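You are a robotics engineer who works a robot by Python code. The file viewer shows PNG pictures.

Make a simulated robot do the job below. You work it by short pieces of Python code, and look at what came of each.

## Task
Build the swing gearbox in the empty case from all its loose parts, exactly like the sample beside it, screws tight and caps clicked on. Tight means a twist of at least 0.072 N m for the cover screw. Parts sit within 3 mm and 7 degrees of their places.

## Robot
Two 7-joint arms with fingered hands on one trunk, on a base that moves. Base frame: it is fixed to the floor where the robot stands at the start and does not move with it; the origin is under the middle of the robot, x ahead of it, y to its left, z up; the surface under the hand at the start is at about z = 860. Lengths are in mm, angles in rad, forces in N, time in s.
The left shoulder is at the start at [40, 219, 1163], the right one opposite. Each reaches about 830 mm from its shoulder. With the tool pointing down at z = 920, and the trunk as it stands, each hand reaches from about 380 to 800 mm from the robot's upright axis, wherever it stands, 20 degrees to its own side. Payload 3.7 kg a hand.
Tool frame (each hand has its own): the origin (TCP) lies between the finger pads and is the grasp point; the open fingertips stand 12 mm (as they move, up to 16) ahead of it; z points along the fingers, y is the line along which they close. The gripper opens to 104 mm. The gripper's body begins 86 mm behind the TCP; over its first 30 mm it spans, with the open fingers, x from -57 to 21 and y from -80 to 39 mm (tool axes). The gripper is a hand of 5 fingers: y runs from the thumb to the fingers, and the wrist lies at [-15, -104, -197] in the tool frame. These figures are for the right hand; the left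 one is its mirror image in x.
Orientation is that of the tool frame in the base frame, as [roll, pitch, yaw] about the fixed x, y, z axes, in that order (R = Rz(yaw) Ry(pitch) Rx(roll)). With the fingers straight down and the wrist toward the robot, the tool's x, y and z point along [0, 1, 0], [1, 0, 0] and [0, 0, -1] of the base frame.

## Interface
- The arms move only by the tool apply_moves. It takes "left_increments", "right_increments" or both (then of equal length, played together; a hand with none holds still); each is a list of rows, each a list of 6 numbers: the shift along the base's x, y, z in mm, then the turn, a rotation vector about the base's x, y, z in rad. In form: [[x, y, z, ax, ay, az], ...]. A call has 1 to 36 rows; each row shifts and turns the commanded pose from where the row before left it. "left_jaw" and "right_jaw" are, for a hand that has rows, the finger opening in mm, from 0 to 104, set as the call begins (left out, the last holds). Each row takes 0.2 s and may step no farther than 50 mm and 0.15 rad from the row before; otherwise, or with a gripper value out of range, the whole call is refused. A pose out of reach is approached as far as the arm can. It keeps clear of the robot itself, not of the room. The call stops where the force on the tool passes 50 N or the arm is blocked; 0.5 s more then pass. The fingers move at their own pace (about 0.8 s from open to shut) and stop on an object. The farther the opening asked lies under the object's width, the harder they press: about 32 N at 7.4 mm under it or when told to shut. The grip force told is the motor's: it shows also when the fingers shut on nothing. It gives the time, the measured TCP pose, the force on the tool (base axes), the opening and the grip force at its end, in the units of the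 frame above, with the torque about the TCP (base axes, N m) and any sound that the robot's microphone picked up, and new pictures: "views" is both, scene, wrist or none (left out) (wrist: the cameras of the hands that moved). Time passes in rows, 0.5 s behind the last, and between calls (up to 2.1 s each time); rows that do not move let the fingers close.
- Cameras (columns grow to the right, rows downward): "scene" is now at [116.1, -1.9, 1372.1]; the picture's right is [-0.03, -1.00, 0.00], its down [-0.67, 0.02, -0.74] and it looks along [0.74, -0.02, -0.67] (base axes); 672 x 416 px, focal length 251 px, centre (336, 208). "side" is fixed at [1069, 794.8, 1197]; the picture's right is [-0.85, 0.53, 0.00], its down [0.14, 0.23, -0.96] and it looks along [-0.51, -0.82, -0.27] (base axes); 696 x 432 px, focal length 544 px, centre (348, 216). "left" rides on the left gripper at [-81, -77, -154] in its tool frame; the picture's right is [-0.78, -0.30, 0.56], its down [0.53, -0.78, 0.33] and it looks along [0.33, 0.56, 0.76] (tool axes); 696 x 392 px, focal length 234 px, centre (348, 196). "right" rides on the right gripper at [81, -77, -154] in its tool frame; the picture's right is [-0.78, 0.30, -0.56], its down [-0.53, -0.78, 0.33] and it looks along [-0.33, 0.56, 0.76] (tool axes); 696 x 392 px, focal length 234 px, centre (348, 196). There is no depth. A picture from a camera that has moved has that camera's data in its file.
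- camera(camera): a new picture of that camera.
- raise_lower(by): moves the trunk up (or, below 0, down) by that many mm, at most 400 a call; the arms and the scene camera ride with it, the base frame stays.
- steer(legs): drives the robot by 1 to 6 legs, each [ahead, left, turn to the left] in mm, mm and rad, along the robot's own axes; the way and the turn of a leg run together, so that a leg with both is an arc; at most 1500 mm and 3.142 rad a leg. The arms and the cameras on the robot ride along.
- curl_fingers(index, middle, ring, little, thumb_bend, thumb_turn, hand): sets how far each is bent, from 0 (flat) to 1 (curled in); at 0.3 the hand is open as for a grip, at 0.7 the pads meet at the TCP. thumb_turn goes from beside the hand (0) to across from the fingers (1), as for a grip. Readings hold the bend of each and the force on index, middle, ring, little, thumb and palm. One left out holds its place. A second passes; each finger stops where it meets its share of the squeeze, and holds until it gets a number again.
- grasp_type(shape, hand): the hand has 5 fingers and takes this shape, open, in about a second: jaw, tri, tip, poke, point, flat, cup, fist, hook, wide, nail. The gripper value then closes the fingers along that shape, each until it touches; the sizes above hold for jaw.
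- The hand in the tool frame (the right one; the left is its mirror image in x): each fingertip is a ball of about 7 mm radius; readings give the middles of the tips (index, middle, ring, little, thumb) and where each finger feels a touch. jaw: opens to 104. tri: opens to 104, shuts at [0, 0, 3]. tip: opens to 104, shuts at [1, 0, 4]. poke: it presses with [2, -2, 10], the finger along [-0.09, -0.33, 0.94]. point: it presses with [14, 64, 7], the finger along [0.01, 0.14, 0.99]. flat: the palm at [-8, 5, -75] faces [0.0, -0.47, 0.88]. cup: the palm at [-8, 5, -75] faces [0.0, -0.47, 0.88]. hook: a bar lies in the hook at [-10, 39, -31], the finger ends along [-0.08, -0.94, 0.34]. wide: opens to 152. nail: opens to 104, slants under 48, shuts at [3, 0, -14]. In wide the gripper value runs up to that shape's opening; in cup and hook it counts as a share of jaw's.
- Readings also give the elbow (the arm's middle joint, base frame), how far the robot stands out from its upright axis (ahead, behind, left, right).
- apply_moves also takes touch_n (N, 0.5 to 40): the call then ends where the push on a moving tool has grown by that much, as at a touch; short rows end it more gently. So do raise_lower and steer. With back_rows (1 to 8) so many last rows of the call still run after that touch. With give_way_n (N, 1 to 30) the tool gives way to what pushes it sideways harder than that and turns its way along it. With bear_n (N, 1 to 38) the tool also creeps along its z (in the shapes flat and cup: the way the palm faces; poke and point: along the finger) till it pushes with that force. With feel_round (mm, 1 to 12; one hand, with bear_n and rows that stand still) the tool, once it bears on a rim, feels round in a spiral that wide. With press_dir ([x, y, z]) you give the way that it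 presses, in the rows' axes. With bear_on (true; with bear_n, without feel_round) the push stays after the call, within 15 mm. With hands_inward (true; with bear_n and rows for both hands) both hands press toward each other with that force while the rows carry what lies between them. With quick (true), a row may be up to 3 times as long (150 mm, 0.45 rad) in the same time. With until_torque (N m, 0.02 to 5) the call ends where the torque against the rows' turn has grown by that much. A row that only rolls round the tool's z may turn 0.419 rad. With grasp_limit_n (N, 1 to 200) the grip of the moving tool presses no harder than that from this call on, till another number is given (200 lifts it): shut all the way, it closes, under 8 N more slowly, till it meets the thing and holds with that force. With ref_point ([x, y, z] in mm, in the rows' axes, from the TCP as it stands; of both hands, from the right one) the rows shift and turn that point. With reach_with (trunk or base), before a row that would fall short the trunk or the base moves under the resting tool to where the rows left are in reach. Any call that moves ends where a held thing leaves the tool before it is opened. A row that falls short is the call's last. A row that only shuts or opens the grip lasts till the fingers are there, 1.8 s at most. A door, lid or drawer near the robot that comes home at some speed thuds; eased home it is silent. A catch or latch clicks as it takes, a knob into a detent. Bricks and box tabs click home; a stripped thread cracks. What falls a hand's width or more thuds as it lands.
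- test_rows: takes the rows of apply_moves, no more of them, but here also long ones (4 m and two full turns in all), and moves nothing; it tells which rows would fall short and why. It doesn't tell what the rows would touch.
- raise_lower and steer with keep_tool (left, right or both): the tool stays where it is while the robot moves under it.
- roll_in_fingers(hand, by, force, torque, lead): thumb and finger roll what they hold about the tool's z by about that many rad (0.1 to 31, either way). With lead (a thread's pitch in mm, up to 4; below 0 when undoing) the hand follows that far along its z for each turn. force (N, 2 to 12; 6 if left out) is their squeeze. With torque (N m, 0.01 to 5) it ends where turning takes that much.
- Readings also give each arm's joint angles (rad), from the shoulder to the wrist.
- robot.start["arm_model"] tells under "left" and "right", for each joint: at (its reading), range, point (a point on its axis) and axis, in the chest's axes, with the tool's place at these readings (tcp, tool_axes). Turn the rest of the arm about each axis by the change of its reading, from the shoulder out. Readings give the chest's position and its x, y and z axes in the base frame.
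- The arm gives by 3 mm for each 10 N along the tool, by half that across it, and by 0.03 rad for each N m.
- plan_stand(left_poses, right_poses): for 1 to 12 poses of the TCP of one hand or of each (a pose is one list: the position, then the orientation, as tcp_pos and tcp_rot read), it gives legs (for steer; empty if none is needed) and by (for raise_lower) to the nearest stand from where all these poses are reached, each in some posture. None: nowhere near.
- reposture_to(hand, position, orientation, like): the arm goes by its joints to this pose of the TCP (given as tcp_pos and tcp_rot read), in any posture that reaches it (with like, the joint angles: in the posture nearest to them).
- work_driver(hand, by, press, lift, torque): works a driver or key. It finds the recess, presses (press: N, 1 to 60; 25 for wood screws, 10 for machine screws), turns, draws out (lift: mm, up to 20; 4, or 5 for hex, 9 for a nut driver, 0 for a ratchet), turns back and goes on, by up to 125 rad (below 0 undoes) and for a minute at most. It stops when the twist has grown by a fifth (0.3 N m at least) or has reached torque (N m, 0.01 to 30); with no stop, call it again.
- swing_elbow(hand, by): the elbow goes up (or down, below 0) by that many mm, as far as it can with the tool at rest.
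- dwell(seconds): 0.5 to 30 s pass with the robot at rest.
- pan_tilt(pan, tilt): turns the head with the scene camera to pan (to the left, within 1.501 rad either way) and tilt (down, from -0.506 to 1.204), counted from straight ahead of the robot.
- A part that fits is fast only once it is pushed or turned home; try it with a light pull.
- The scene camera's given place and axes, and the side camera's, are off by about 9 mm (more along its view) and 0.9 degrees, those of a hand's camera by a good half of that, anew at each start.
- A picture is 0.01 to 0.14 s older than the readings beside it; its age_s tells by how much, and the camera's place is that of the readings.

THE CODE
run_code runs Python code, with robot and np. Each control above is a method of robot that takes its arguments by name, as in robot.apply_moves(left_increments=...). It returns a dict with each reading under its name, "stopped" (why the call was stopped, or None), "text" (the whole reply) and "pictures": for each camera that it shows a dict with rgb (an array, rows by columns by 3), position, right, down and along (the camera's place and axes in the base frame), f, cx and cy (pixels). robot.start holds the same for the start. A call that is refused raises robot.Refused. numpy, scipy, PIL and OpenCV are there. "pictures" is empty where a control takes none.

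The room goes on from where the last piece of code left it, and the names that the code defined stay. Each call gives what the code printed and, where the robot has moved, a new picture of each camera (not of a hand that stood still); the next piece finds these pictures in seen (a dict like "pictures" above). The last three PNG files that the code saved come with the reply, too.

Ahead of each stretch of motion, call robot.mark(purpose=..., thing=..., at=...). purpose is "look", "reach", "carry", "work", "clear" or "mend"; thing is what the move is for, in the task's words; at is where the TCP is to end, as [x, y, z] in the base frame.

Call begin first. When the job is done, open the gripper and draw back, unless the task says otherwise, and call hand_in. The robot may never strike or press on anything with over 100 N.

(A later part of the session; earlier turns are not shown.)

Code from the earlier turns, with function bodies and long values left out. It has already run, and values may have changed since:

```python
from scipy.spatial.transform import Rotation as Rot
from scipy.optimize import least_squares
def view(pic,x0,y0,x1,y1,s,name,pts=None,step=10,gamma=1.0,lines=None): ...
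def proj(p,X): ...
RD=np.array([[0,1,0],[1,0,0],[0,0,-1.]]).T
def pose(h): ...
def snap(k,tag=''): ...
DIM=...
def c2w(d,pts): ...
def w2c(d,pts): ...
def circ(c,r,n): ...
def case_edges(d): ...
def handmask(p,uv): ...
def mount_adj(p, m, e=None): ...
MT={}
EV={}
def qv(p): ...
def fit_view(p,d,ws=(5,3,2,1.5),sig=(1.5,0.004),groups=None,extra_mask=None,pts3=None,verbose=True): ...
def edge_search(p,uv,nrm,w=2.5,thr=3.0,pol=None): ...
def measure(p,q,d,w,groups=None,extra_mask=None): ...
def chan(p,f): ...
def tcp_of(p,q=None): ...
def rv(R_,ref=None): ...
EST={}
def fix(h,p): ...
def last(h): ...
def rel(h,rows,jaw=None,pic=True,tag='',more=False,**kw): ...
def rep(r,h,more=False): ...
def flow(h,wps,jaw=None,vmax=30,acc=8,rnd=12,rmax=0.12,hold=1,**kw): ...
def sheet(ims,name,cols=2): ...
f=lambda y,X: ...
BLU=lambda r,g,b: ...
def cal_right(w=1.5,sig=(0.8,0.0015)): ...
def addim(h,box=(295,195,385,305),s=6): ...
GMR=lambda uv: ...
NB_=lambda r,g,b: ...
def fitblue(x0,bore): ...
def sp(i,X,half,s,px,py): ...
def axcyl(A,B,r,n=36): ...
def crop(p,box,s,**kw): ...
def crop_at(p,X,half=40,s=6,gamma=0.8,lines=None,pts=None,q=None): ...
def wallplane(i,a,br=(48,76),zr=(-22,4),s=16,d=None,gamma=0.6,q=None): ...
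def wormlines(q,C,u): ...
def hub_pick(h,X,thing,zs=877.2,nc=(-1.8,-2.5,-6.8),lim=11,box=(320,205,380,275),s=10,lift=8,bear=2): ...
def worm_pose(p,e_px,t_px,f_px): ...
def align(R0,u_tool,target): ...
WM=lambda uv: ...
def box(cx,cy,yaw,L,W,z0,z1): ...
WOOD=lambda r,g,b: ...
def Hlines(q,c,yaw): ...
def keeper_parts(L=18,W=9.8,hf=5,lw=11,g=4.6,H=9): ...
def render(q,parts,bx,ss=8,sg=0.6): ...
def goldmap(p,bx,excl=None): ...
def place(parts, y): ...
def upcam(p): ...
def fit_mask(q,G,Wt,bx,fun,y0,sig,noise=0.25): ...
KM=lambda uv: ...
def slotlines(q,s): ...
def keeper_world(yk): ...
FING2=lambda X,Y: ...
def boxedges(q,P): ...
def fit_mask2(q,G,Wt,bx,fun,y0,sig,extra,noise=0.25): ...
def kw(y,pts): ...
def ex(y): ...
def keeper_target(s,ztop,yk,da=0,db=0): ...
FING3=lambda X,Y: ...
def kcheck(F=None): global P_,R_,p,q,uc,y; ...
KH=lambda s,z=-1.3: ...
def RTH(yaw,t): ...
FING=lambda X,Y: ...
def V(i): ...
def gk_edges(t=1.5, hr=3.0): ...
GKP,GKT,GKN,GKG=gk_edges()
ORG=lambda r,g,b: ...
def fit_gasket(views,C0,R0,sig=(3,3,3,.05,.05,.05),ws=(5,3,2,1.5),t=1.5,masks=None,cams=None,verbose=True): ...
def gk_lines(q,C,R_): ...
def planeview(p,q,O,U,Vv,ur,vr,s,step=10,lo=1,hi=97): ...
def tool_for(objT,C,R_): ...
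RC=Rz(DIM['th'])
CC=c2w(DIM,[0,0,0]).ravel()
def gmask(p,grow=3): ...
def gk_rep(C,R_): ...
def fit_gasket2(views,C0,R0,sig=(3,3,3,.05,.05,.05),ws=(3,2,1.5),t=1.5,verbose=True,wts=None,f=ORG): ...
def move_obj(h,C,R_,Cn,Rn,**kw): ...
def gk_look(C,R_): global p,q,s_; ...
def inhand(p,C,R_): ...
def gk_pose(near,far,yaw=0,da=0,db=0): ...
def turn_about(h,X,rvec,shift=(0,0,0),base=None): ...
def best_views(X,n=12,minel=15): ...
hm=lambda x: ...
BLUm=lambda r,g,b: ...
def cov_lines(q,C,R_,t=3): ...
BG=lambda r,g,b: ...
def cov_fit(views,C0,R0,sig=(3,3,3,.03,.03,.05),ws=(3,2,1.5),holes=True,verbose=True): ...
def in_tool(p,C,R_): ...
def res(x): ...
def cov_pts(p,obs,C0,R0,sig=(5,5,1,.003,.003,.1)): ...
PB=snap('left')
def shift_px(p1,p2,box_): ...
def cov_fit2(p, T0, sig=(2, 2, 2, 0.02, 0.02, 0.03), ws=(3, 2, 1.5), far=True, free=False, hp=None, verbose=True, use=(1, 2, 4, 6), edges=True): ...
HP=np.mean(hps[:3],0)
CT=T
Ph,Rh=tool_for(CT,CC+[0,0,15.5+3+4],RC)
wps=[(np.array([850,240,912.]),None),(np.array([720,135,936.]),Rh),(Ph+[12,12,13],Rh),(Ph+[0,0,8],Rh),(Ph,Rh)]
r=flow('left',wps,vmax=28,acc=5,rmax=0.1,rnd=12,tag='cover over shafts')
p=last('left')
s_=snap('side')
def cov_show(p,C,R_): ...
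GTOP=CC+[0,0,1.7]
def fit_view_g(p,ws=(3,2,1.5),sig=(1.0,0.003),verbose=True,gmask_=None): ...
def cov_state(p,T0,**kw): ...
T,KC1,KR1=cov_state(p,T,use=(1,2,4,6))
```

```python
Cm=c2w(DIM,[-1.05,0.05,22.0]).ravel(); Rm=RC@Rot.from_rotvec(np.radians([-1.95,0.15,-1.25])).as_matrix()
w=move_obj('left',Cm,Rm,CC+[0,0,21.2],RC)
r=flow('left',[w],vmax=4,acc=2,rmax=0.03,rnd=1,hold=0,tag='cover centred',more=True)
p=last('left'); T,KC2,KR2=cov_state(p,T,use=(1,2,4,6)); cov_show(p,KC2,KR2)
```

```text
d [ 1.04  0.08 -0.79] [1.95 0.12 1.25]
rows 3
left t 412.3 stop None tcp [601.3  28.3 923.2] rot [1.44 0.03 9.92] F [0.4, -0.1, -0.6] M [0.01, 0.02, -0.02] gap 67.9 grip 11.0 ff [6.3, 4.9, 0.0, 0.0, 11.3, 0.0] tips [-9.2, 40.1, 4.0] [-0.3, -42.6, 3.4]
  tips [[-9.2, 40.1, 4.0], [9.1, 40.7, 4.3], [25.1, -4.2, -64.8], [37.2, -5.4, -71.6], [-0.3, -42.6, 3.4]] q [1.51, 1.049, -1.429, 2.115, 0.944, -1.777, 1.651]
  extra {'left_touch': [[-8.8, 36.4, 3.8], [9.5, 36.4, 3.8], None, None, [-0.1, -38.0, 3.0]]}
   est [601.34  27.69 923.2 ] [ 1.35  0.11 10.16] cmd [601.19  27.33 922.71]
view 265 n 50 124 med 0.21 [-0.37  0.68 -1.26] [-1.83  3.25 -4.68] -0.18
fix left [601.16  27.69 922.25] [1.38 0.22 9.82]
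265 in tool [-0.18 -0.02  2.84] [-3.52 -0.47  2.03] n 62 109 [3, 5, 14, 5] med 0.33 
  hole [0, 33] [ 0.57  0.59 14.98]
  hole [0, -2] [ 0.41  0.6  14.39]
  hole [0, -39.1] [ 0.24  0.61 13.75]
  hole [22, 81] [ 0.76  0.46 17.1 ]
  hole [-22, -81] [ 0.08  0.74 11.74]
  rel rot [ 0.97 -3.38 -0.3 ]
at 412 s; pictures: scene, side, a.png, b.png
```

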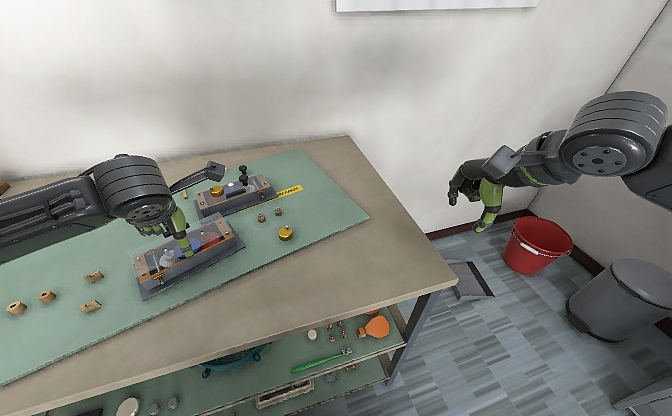

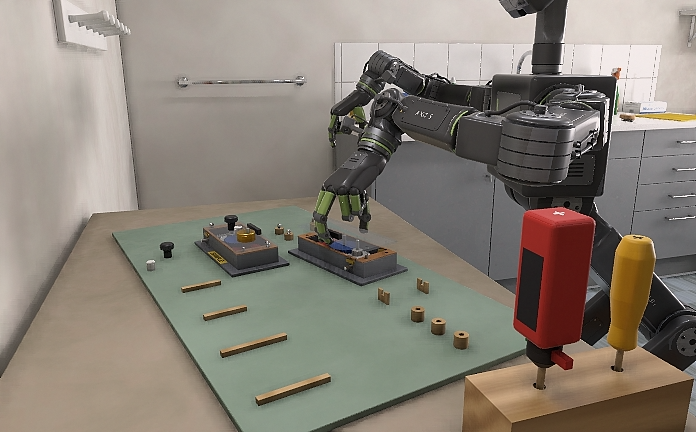

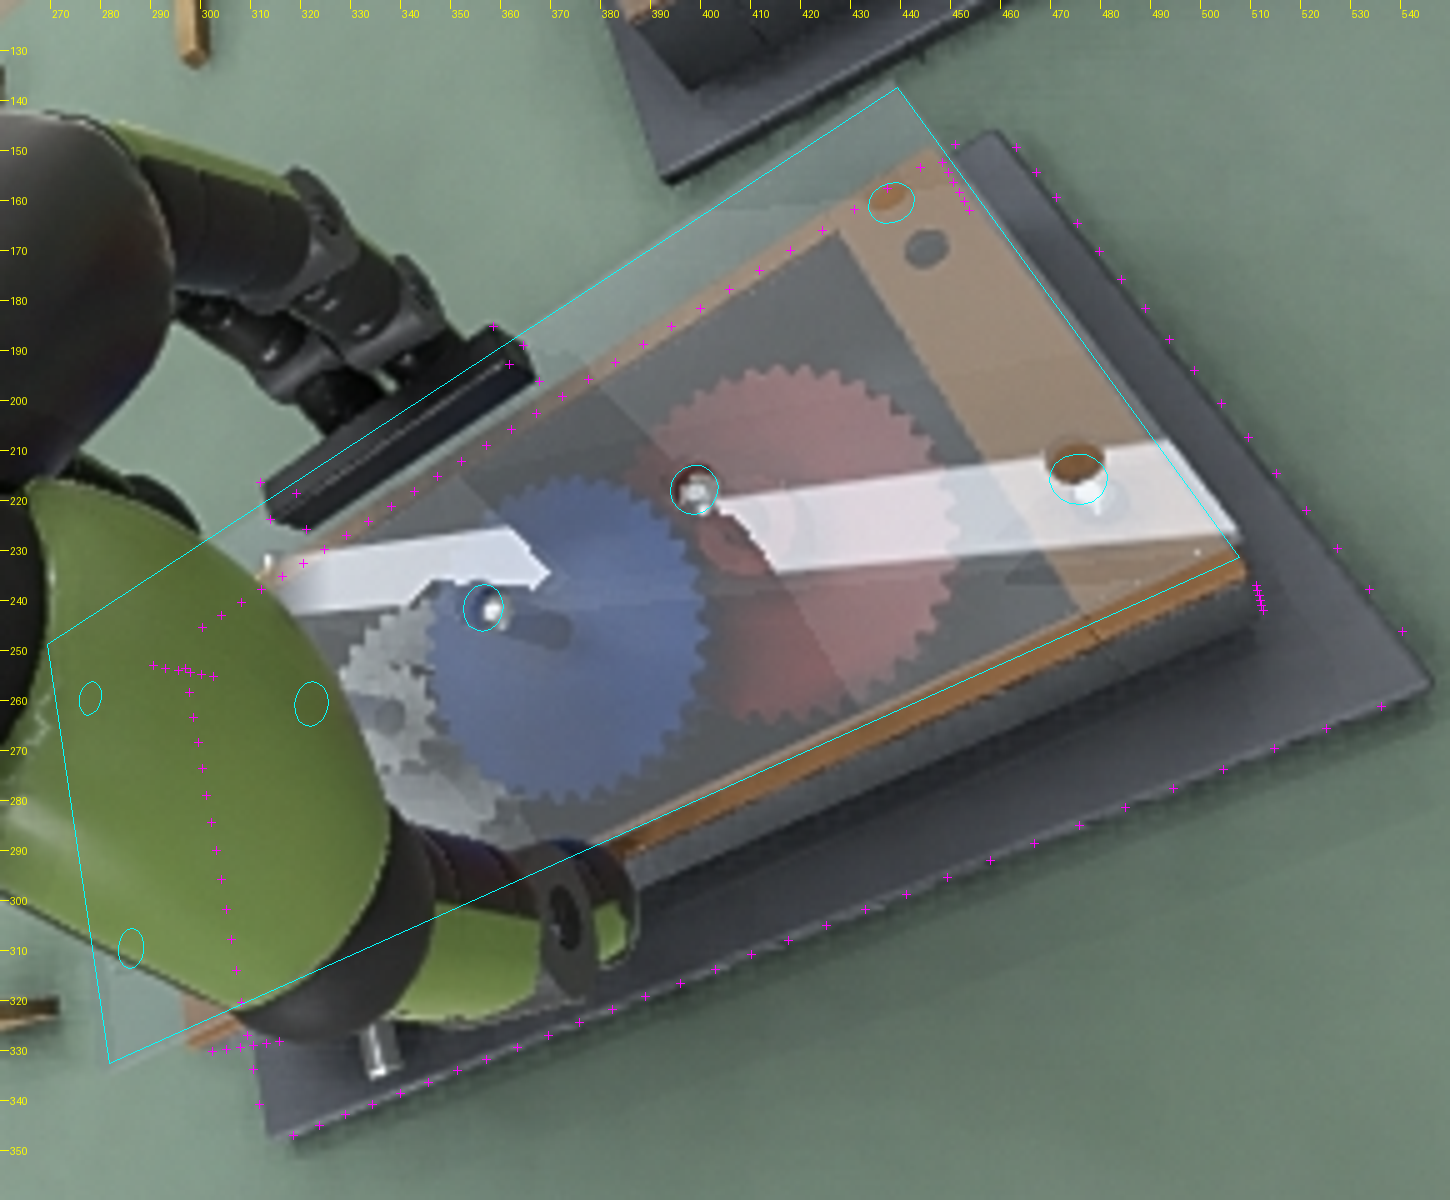

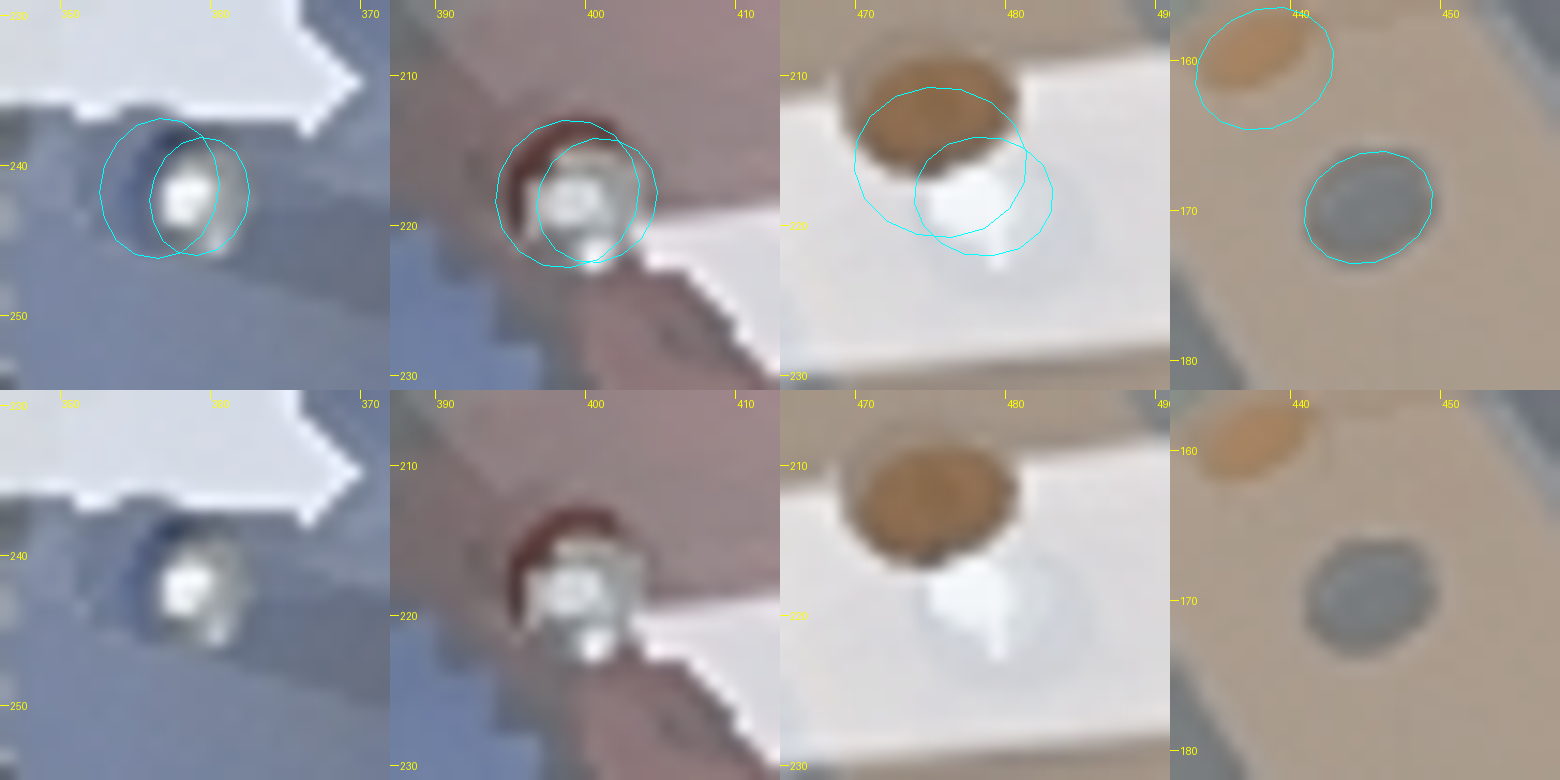

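```python
def Tof(t,rvd): return (np.array(t,float),Rot.from_rotvec(np.radians(rvd)).as_matrix()@RD.T)
for y0 in (0.6,1.1):
    T2,KC2,KR2=cov_state(p,Tof([-0.4,-0.4,1.0],[0,-1.2,y0]),use=(1,2,4,6),sig=(2,2,1,.01,.02,.03))
cov_show(p,KC2,KR2)
```

```text
view 265 n 50 124 med 0.21 [-0.37  0.68 -1.26] [-1.83  3.25 -4.68] -0.18
fix left [601.16  27.69 922.25] [1.38 0.22 9.82]
265 in tool [-0.68 -0.39  0.84] [ 0.03 -1.67  1.19] n 84 106 [4, 6, 18, 17] med 0.16 
  hole [0, 33] [-0.51 -0.05 16.23]
  hole [0, -2] [-0.15 -0.04 16.41]
  hole [0, -39.1] [ 0.23 -0.04 16.59]
  hole [22, 81] [-1.    0.17 15.94]
  hole [-22, -81] [ 0.66 -0.26 16.85]
  rel rot [-0.28  0.14  0.59]
view 265 n 50 124 med 0.21 [-0.37  0.68 -1.26] [-1.83  3.25 -4.68] -0.18
fix left [601.16  27.69 922.25] [1.38 0.22 9.82]
265 in tool [-0.68 -0.29  0.94] [-0.03 -0.98  1.07] n 85 106 [5, 6, 16, 18] med 0.1 
  hole [0, 33] [-0.48  0.01 16.53]
  hole [0, -2] [-0.05  0.01 16.28]
  hole [0, -39.1] [ 0.41  0.02 16.02]
  hole [22, 81] [-1.07  0.28 16.84]
  hole [-22, -81] [ 0.93 -0.25 15.75]
  rel rot [0.41 0.09 0.7 ]
at 412 s; pictures: a.png, b.png
```

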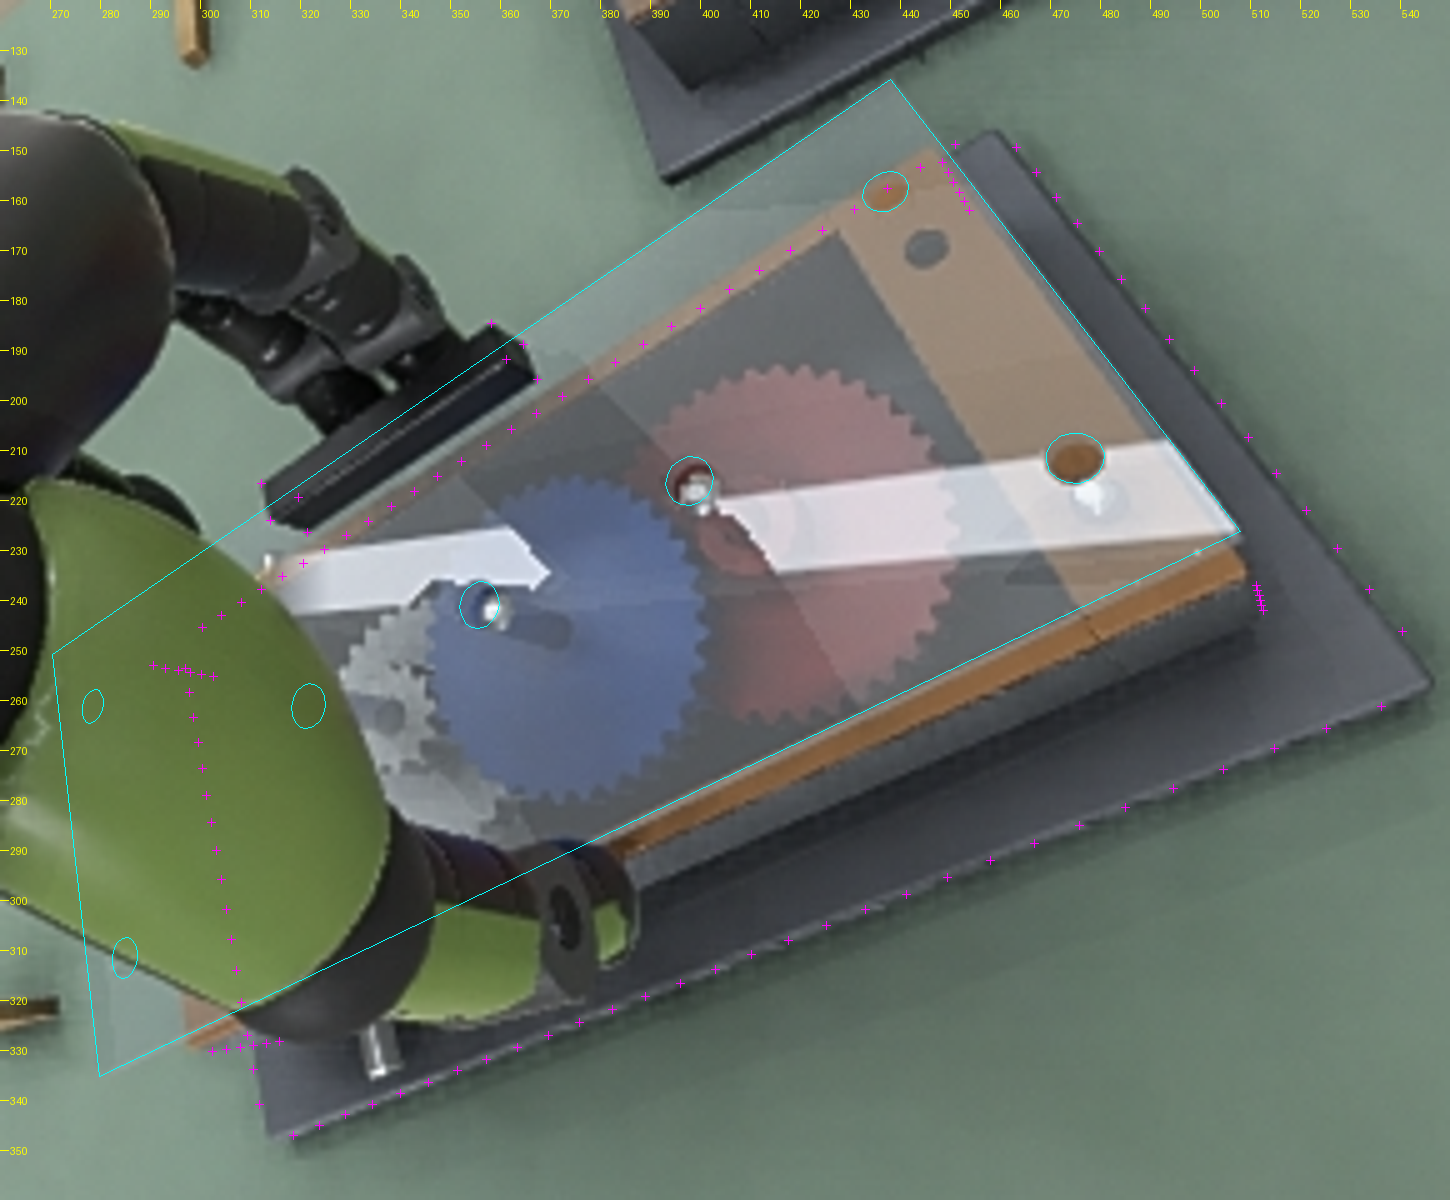

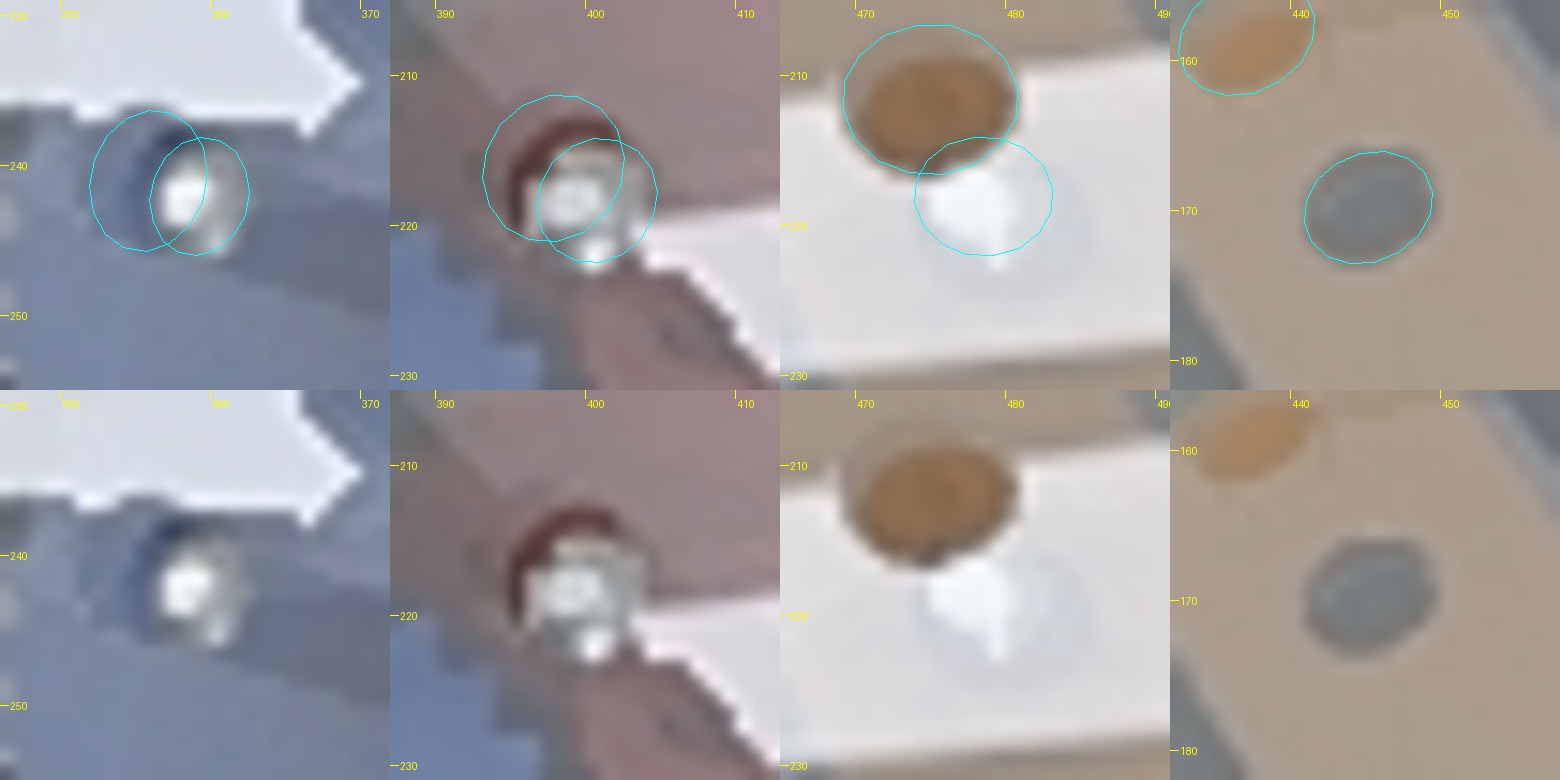

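```python
robot.mark(purpose='carry',thing='cover',at=(EST['left'][0]+[0,0,-11.5]).round().tolist())
dz=np.radians(-0.25)
r=rel('left',[[0.1,0,-1,0,0,dz],[0,0,-1.5,0,0,dz],[0,0,-2],[0,0,-2.3],[0,0,-2.2],[0,0,-1.5],[0,0,-1]],touch_n=3,tag='cover down',more=True)
p=last('left'); T3,KC3,KR3=cov_state(p,T2,use=(1,2,4,6),sig=(2,2,1,.01,.02,.03),ws=(4,3,2,1.5)); cov_show(p,KC3,KR3)
s_=snap('side'); view(s_,280,200,420,290,9,'c.png')
```

```text
left t 414.5 stop stopped in row 7 (left hand): the force on the tool changed by as much as was asked; the commanded pose now lies on the row's line, as far along as the tool got tcp [601.7  28.5 912.3] rot [1.44 0.03 9.92] F [-0.7, 0.6, -0.9] M [0.02, 0.01, 0.02] gap 67.9 grip 11.0 ff [6.1, 5.1, 0.0, 0.0, 11.2, 0.0] tips [-9.4, 40.7, 4.2] [1.7, -42.6, 3.3]
  tips [[-9.4, 40.7, 4.2], [9.1, 40.7, 4.3], [25.1, -4.2, -64.8], [37.2, -5.4, -71.6], [1.7, -42.6, 3.3]] q [1.487, 1.049, -1.436, 2.117, 0.923, -1.763, 1.662]
  extra {'left_touch': [[-8.6, 36.0, 4.5], [9.0, 36.1, 4.0], None, None, [-0.3, -37.5, 2.6]], 'stopped in row 7 (left hand)': "the force on the tool changed by as much as was asked; the commanded pose now lies on the row's line, as far along as the tool got"}
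   est [601.08  27.37 913.18] [ 1.45  0.12 10.03] cmd [601.26  27.69 910.75]
view 266 n 49 116 med 0.23 [-0.13  1.58 -1.1 ] [-0.72 -0.53 -4.79] 0.15
fix left [600.83  27.46 912.93] [1.42 0.17 9.86]
266 in tool [-0.27 -0.7  -0.7 ] [ 1.65 -1.88  1.83] n 93 98 [8, 9, 20, 16] med 0.34 
  hole [0, 33] [-0.98  0.13  8.35]
  hole [0, -2] [-0.97  0.13  8.64]
  hole [0, -39.1] [-0.95  0.13  8.95]
  hole [22, 81] [-1.01  0.13  7.28]
  hole [-22, -81] [-0.93  0.13  9.96]
  rel rot [-0.48  1.72  0.01]
at 414 s; pictures: scene, left, side, a.png, b.png, c.png
```

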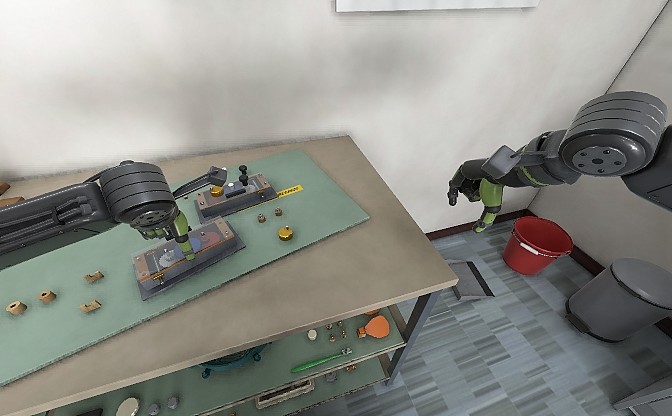

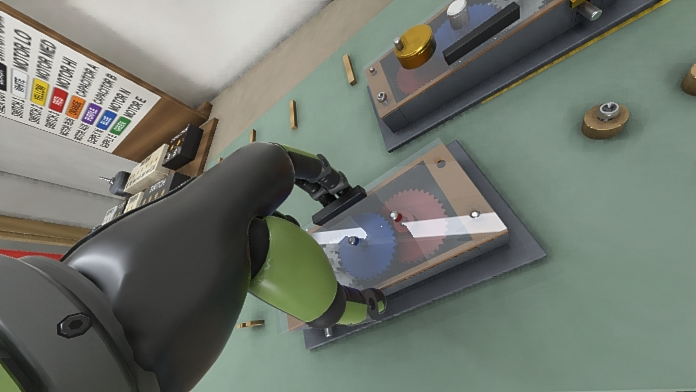

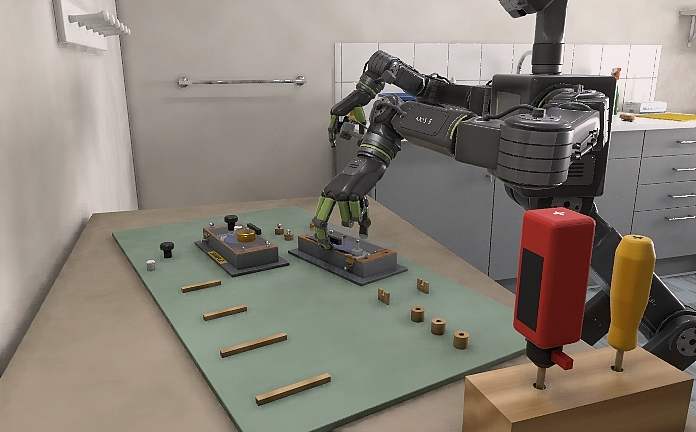

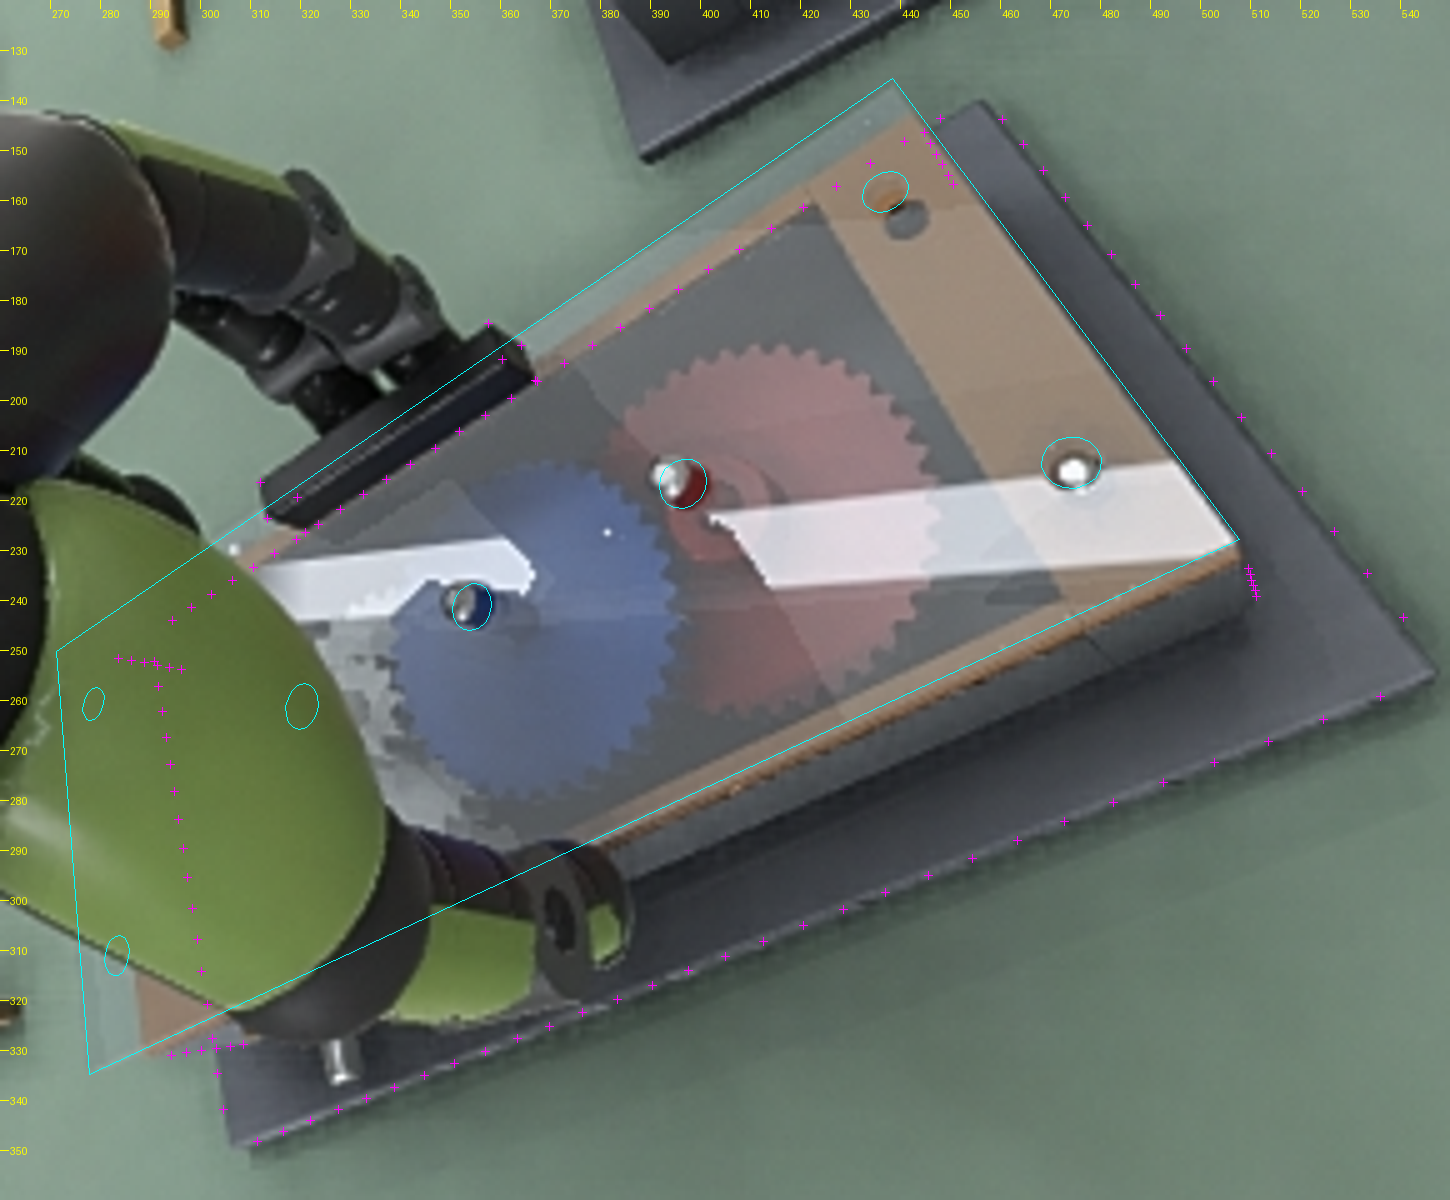

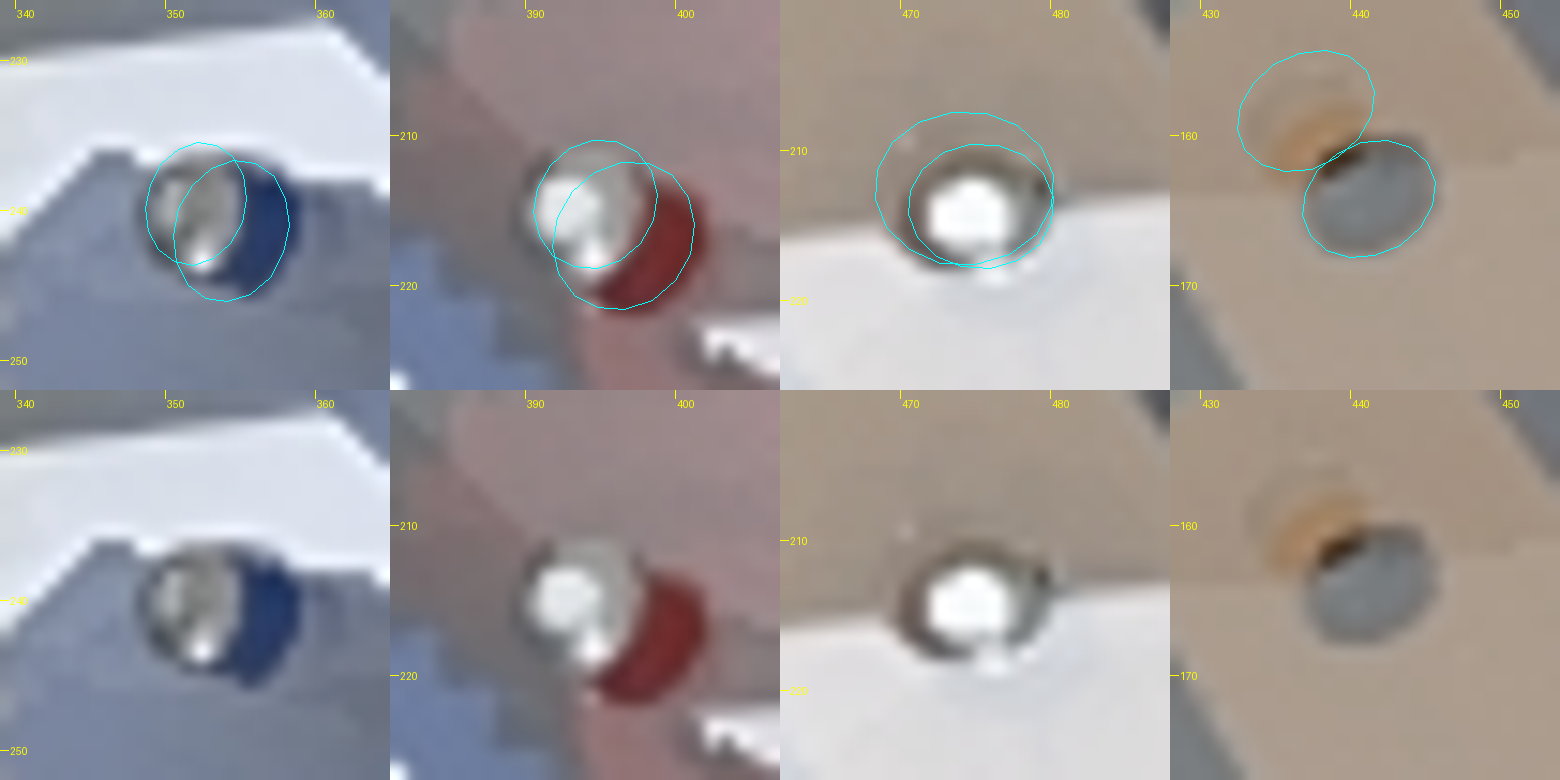

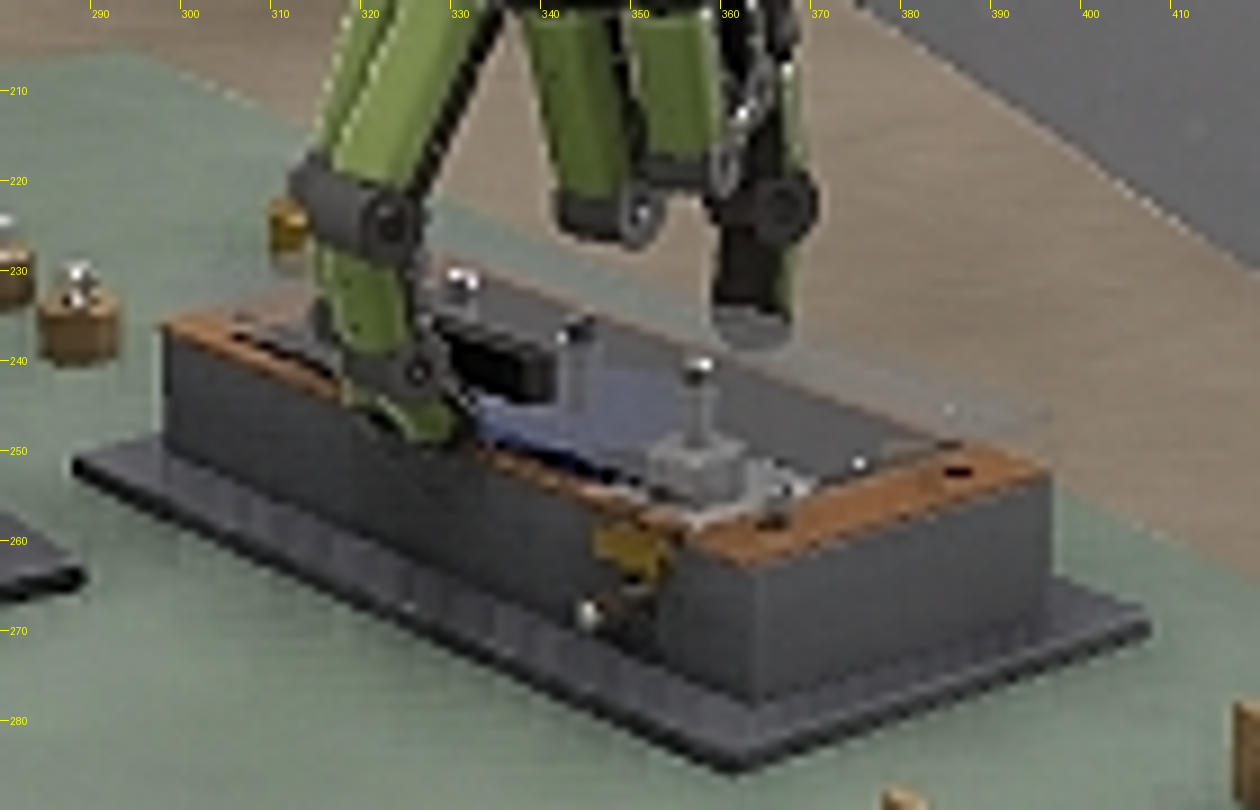

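```python
r=rel('left',[[0,0,-1],[0,0,-0.9],[0,0,-0.6]],touch_n=4.5,tag='cover on pins',more=True)
p=last('left'); T3,KC3,KR3=cov_state(p,T2,use=(4,6),sig=(1,1,.5,.005,.01,.02),ws=(3,2,1.5)); cov_show(p,KC3,KR3)
s_=snap('side'); view(s_,280,200,420,290,9,'c.png')
```

```text
left t 415.3 stop None tcp [600.7  28.8 911.2] rot [1.44 0.03 9.92] F [0.6, -0.3, -0.3] M [0.0, 0.0, -0.04] gap 68.7 grip 10.8 ff [5.8, 4.5, 0.1, 0.1, 10.5, 0.0] tips [-9.4, 40.7, 4.2] [0.1, -43.1, 3.5]
  tips [[-9.4, 40.7, 4.2], [9.1, 40.7, 4.3], [25.1, -4.2, -64.8], [37.2, -5.4, -71.6], [0.1, -43.1, 3.5]] q [1.484, 1.049, -1.438, 2.117, 0.918, -1.759, 1.663]
  extra {'left_touch': [[-8.3, 36.2, 4.3], [8.7, 35.3, 4.3], None, None, [0.8, -37.9, 2.7]]}
   est [600.78  27.69 911.64] [1.43 0.08 9.93] cmd [600.83  27.46 910.43]
view 268 n 48 114 med 0.26 [-0.33  0.99 -2.27] [-1.32  0.26 -3.44] 0.16
fix left [600.76  27.49 911.3 ] [1.36 0.04 9.84]
268 in tool [-0.66 -0.32  0.95] [-0.03 -0.98  1.07] n 59 100 [19, 14] med 0.42 
  hole [0, 33] [-0.94 -0.12  5.56]
  hole [0, -2] [-0.5  -0.11  5.33]
  hole [0, -39.1] [-0.02 -0.11  5.08]
  hole [22, 81] [-1.56  0.16  5.91]
  hole [-22, -81] [ 0.52 -0.38  4.77]
  rel rot [ 0.38 -0.09  0.73]
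at 415 s; pictures: scene, side, a.png, b.png, c.png
```

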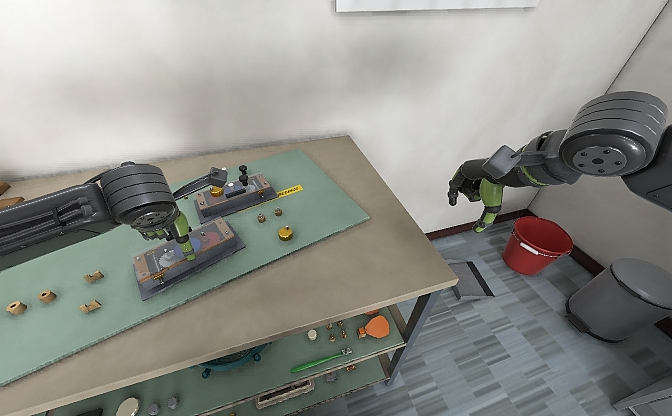

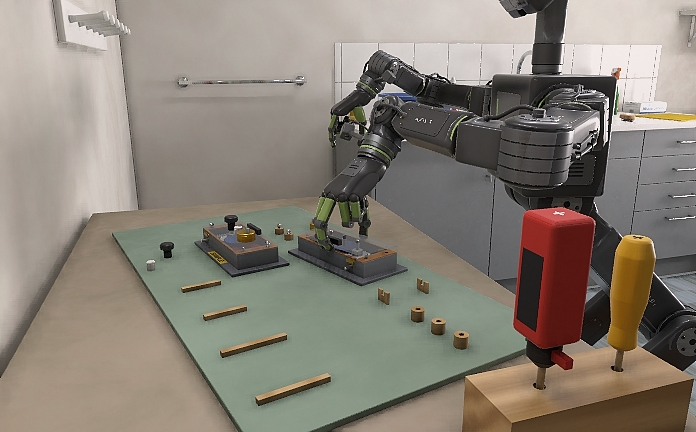

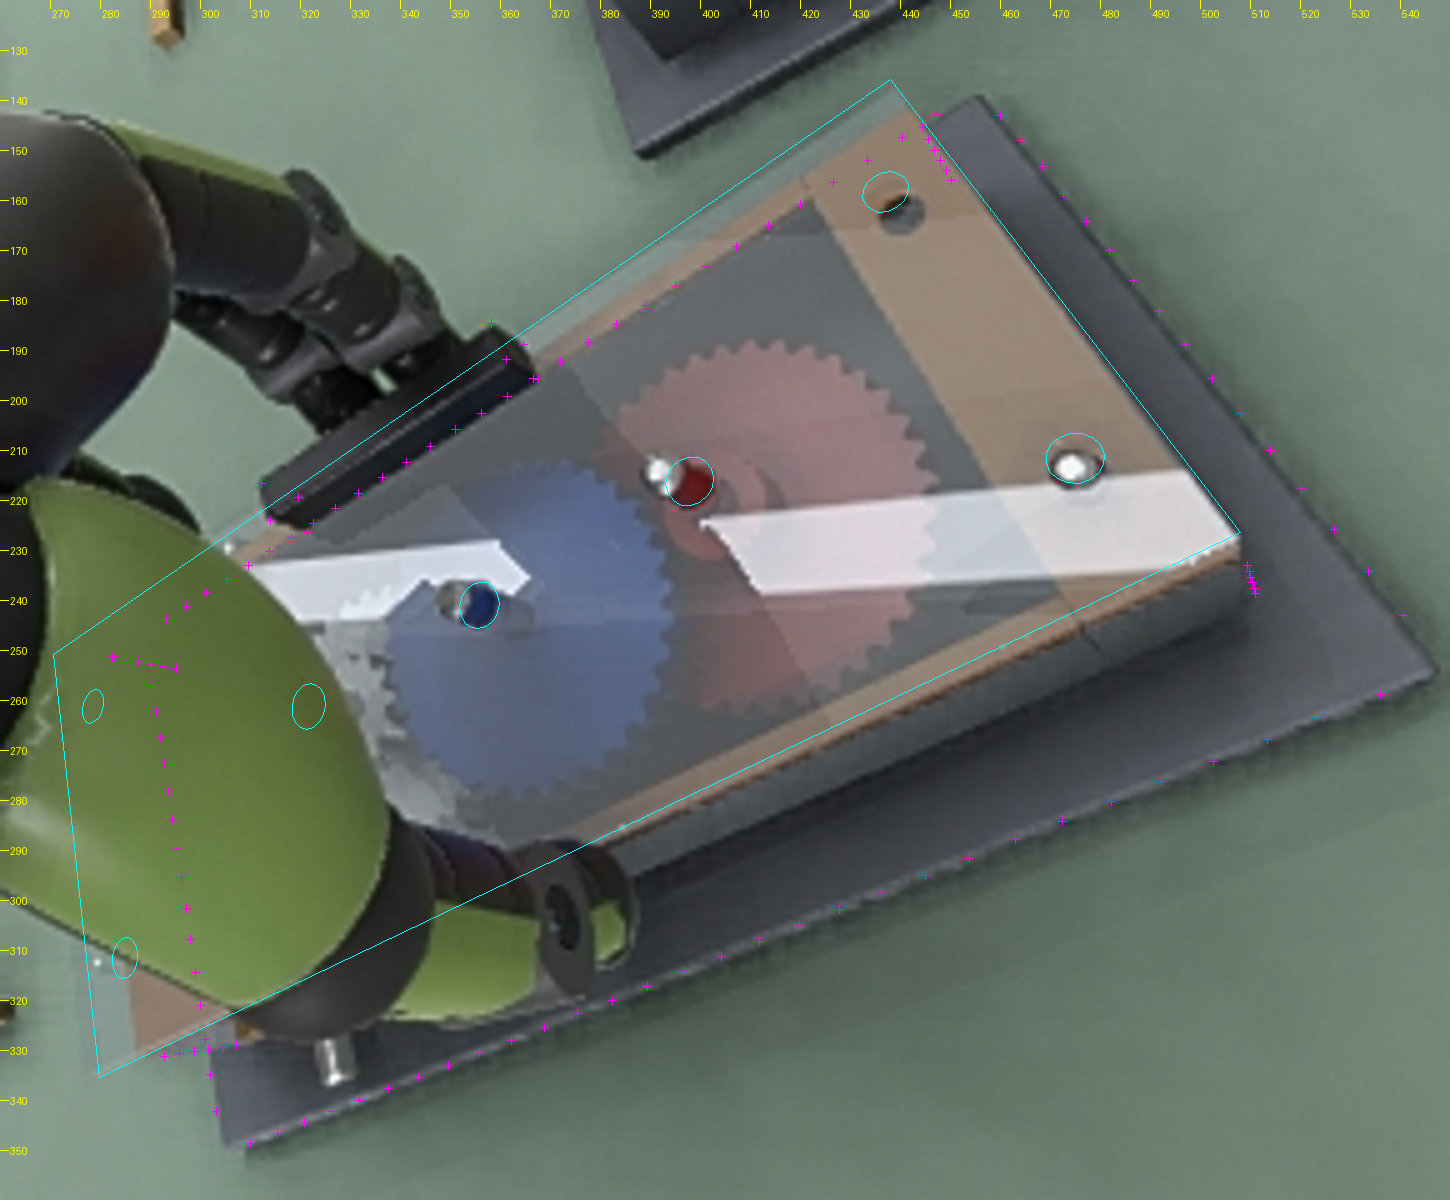

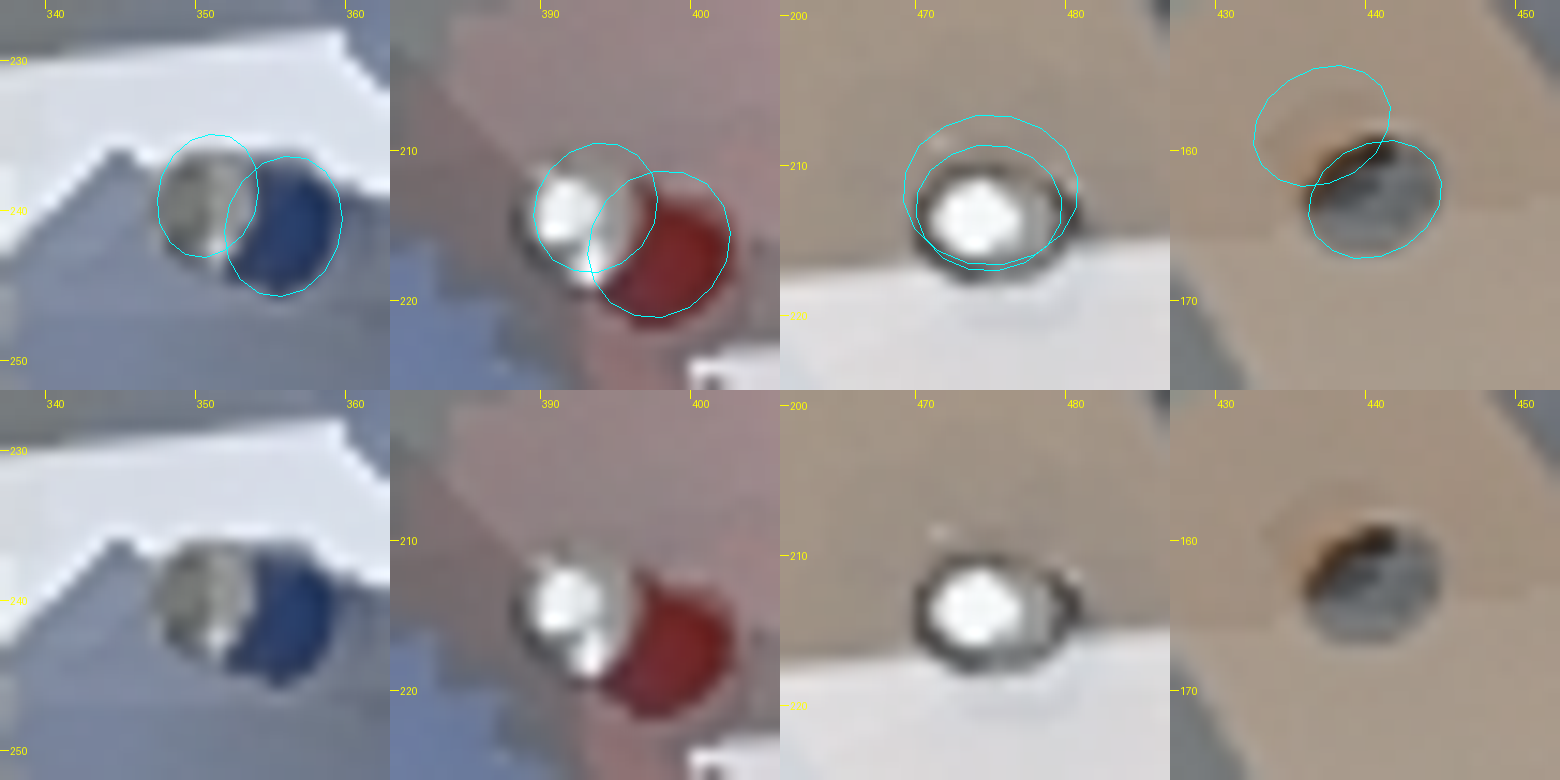

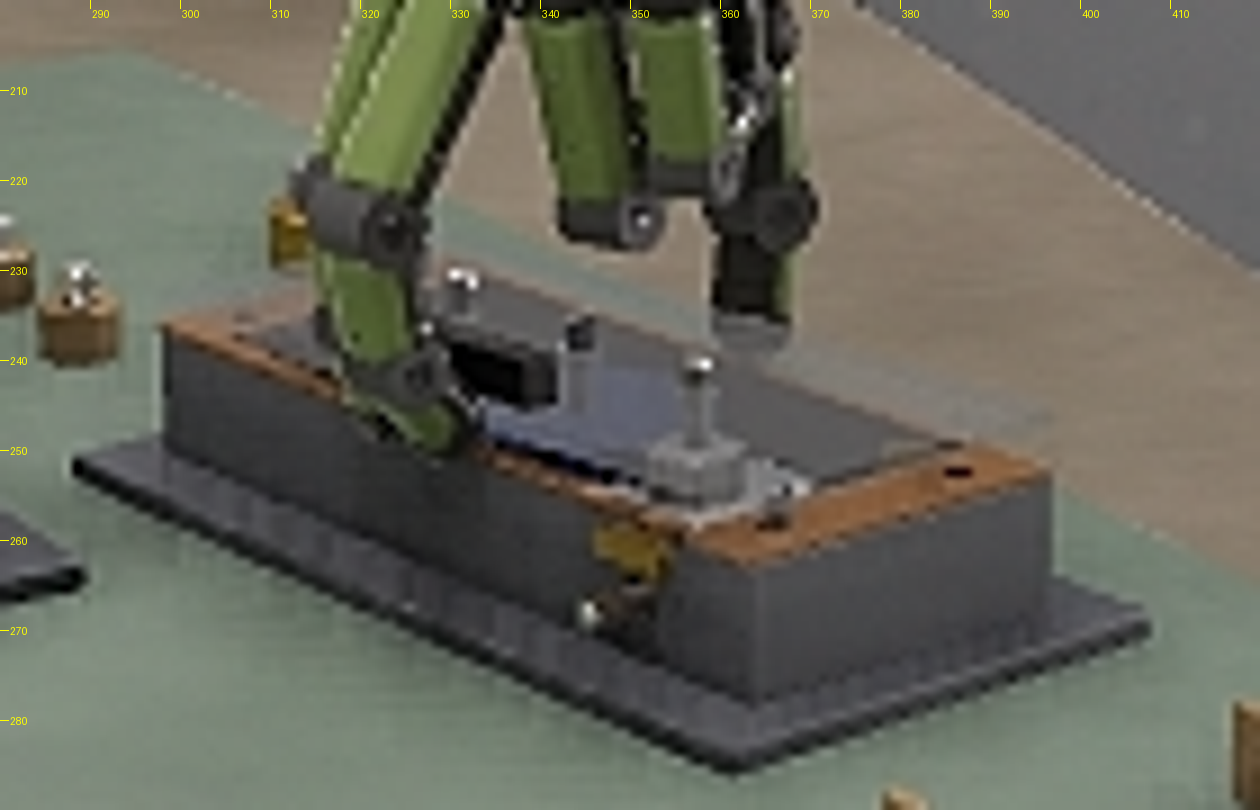

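```python
import inspect
print(EST['left'])
print(pose('left'))
```

```text
(array([600.76,  27.49, 911.3 ]), array([[-0.17,  0.99, -0.  ],
       [ 0.98,  0.17,  0.02],
       [ 0.02,  0.  , -1.  ]]))
(array([600.7,  28.8, 911.2]), array([[-0.17,  0.99, -0.  ],
       [ 0.98,  0.17,  0.02],
       [ 0.02,  0.  , -1.  ]]))
at 415 s; pictures: none, as the robot has not moved
```

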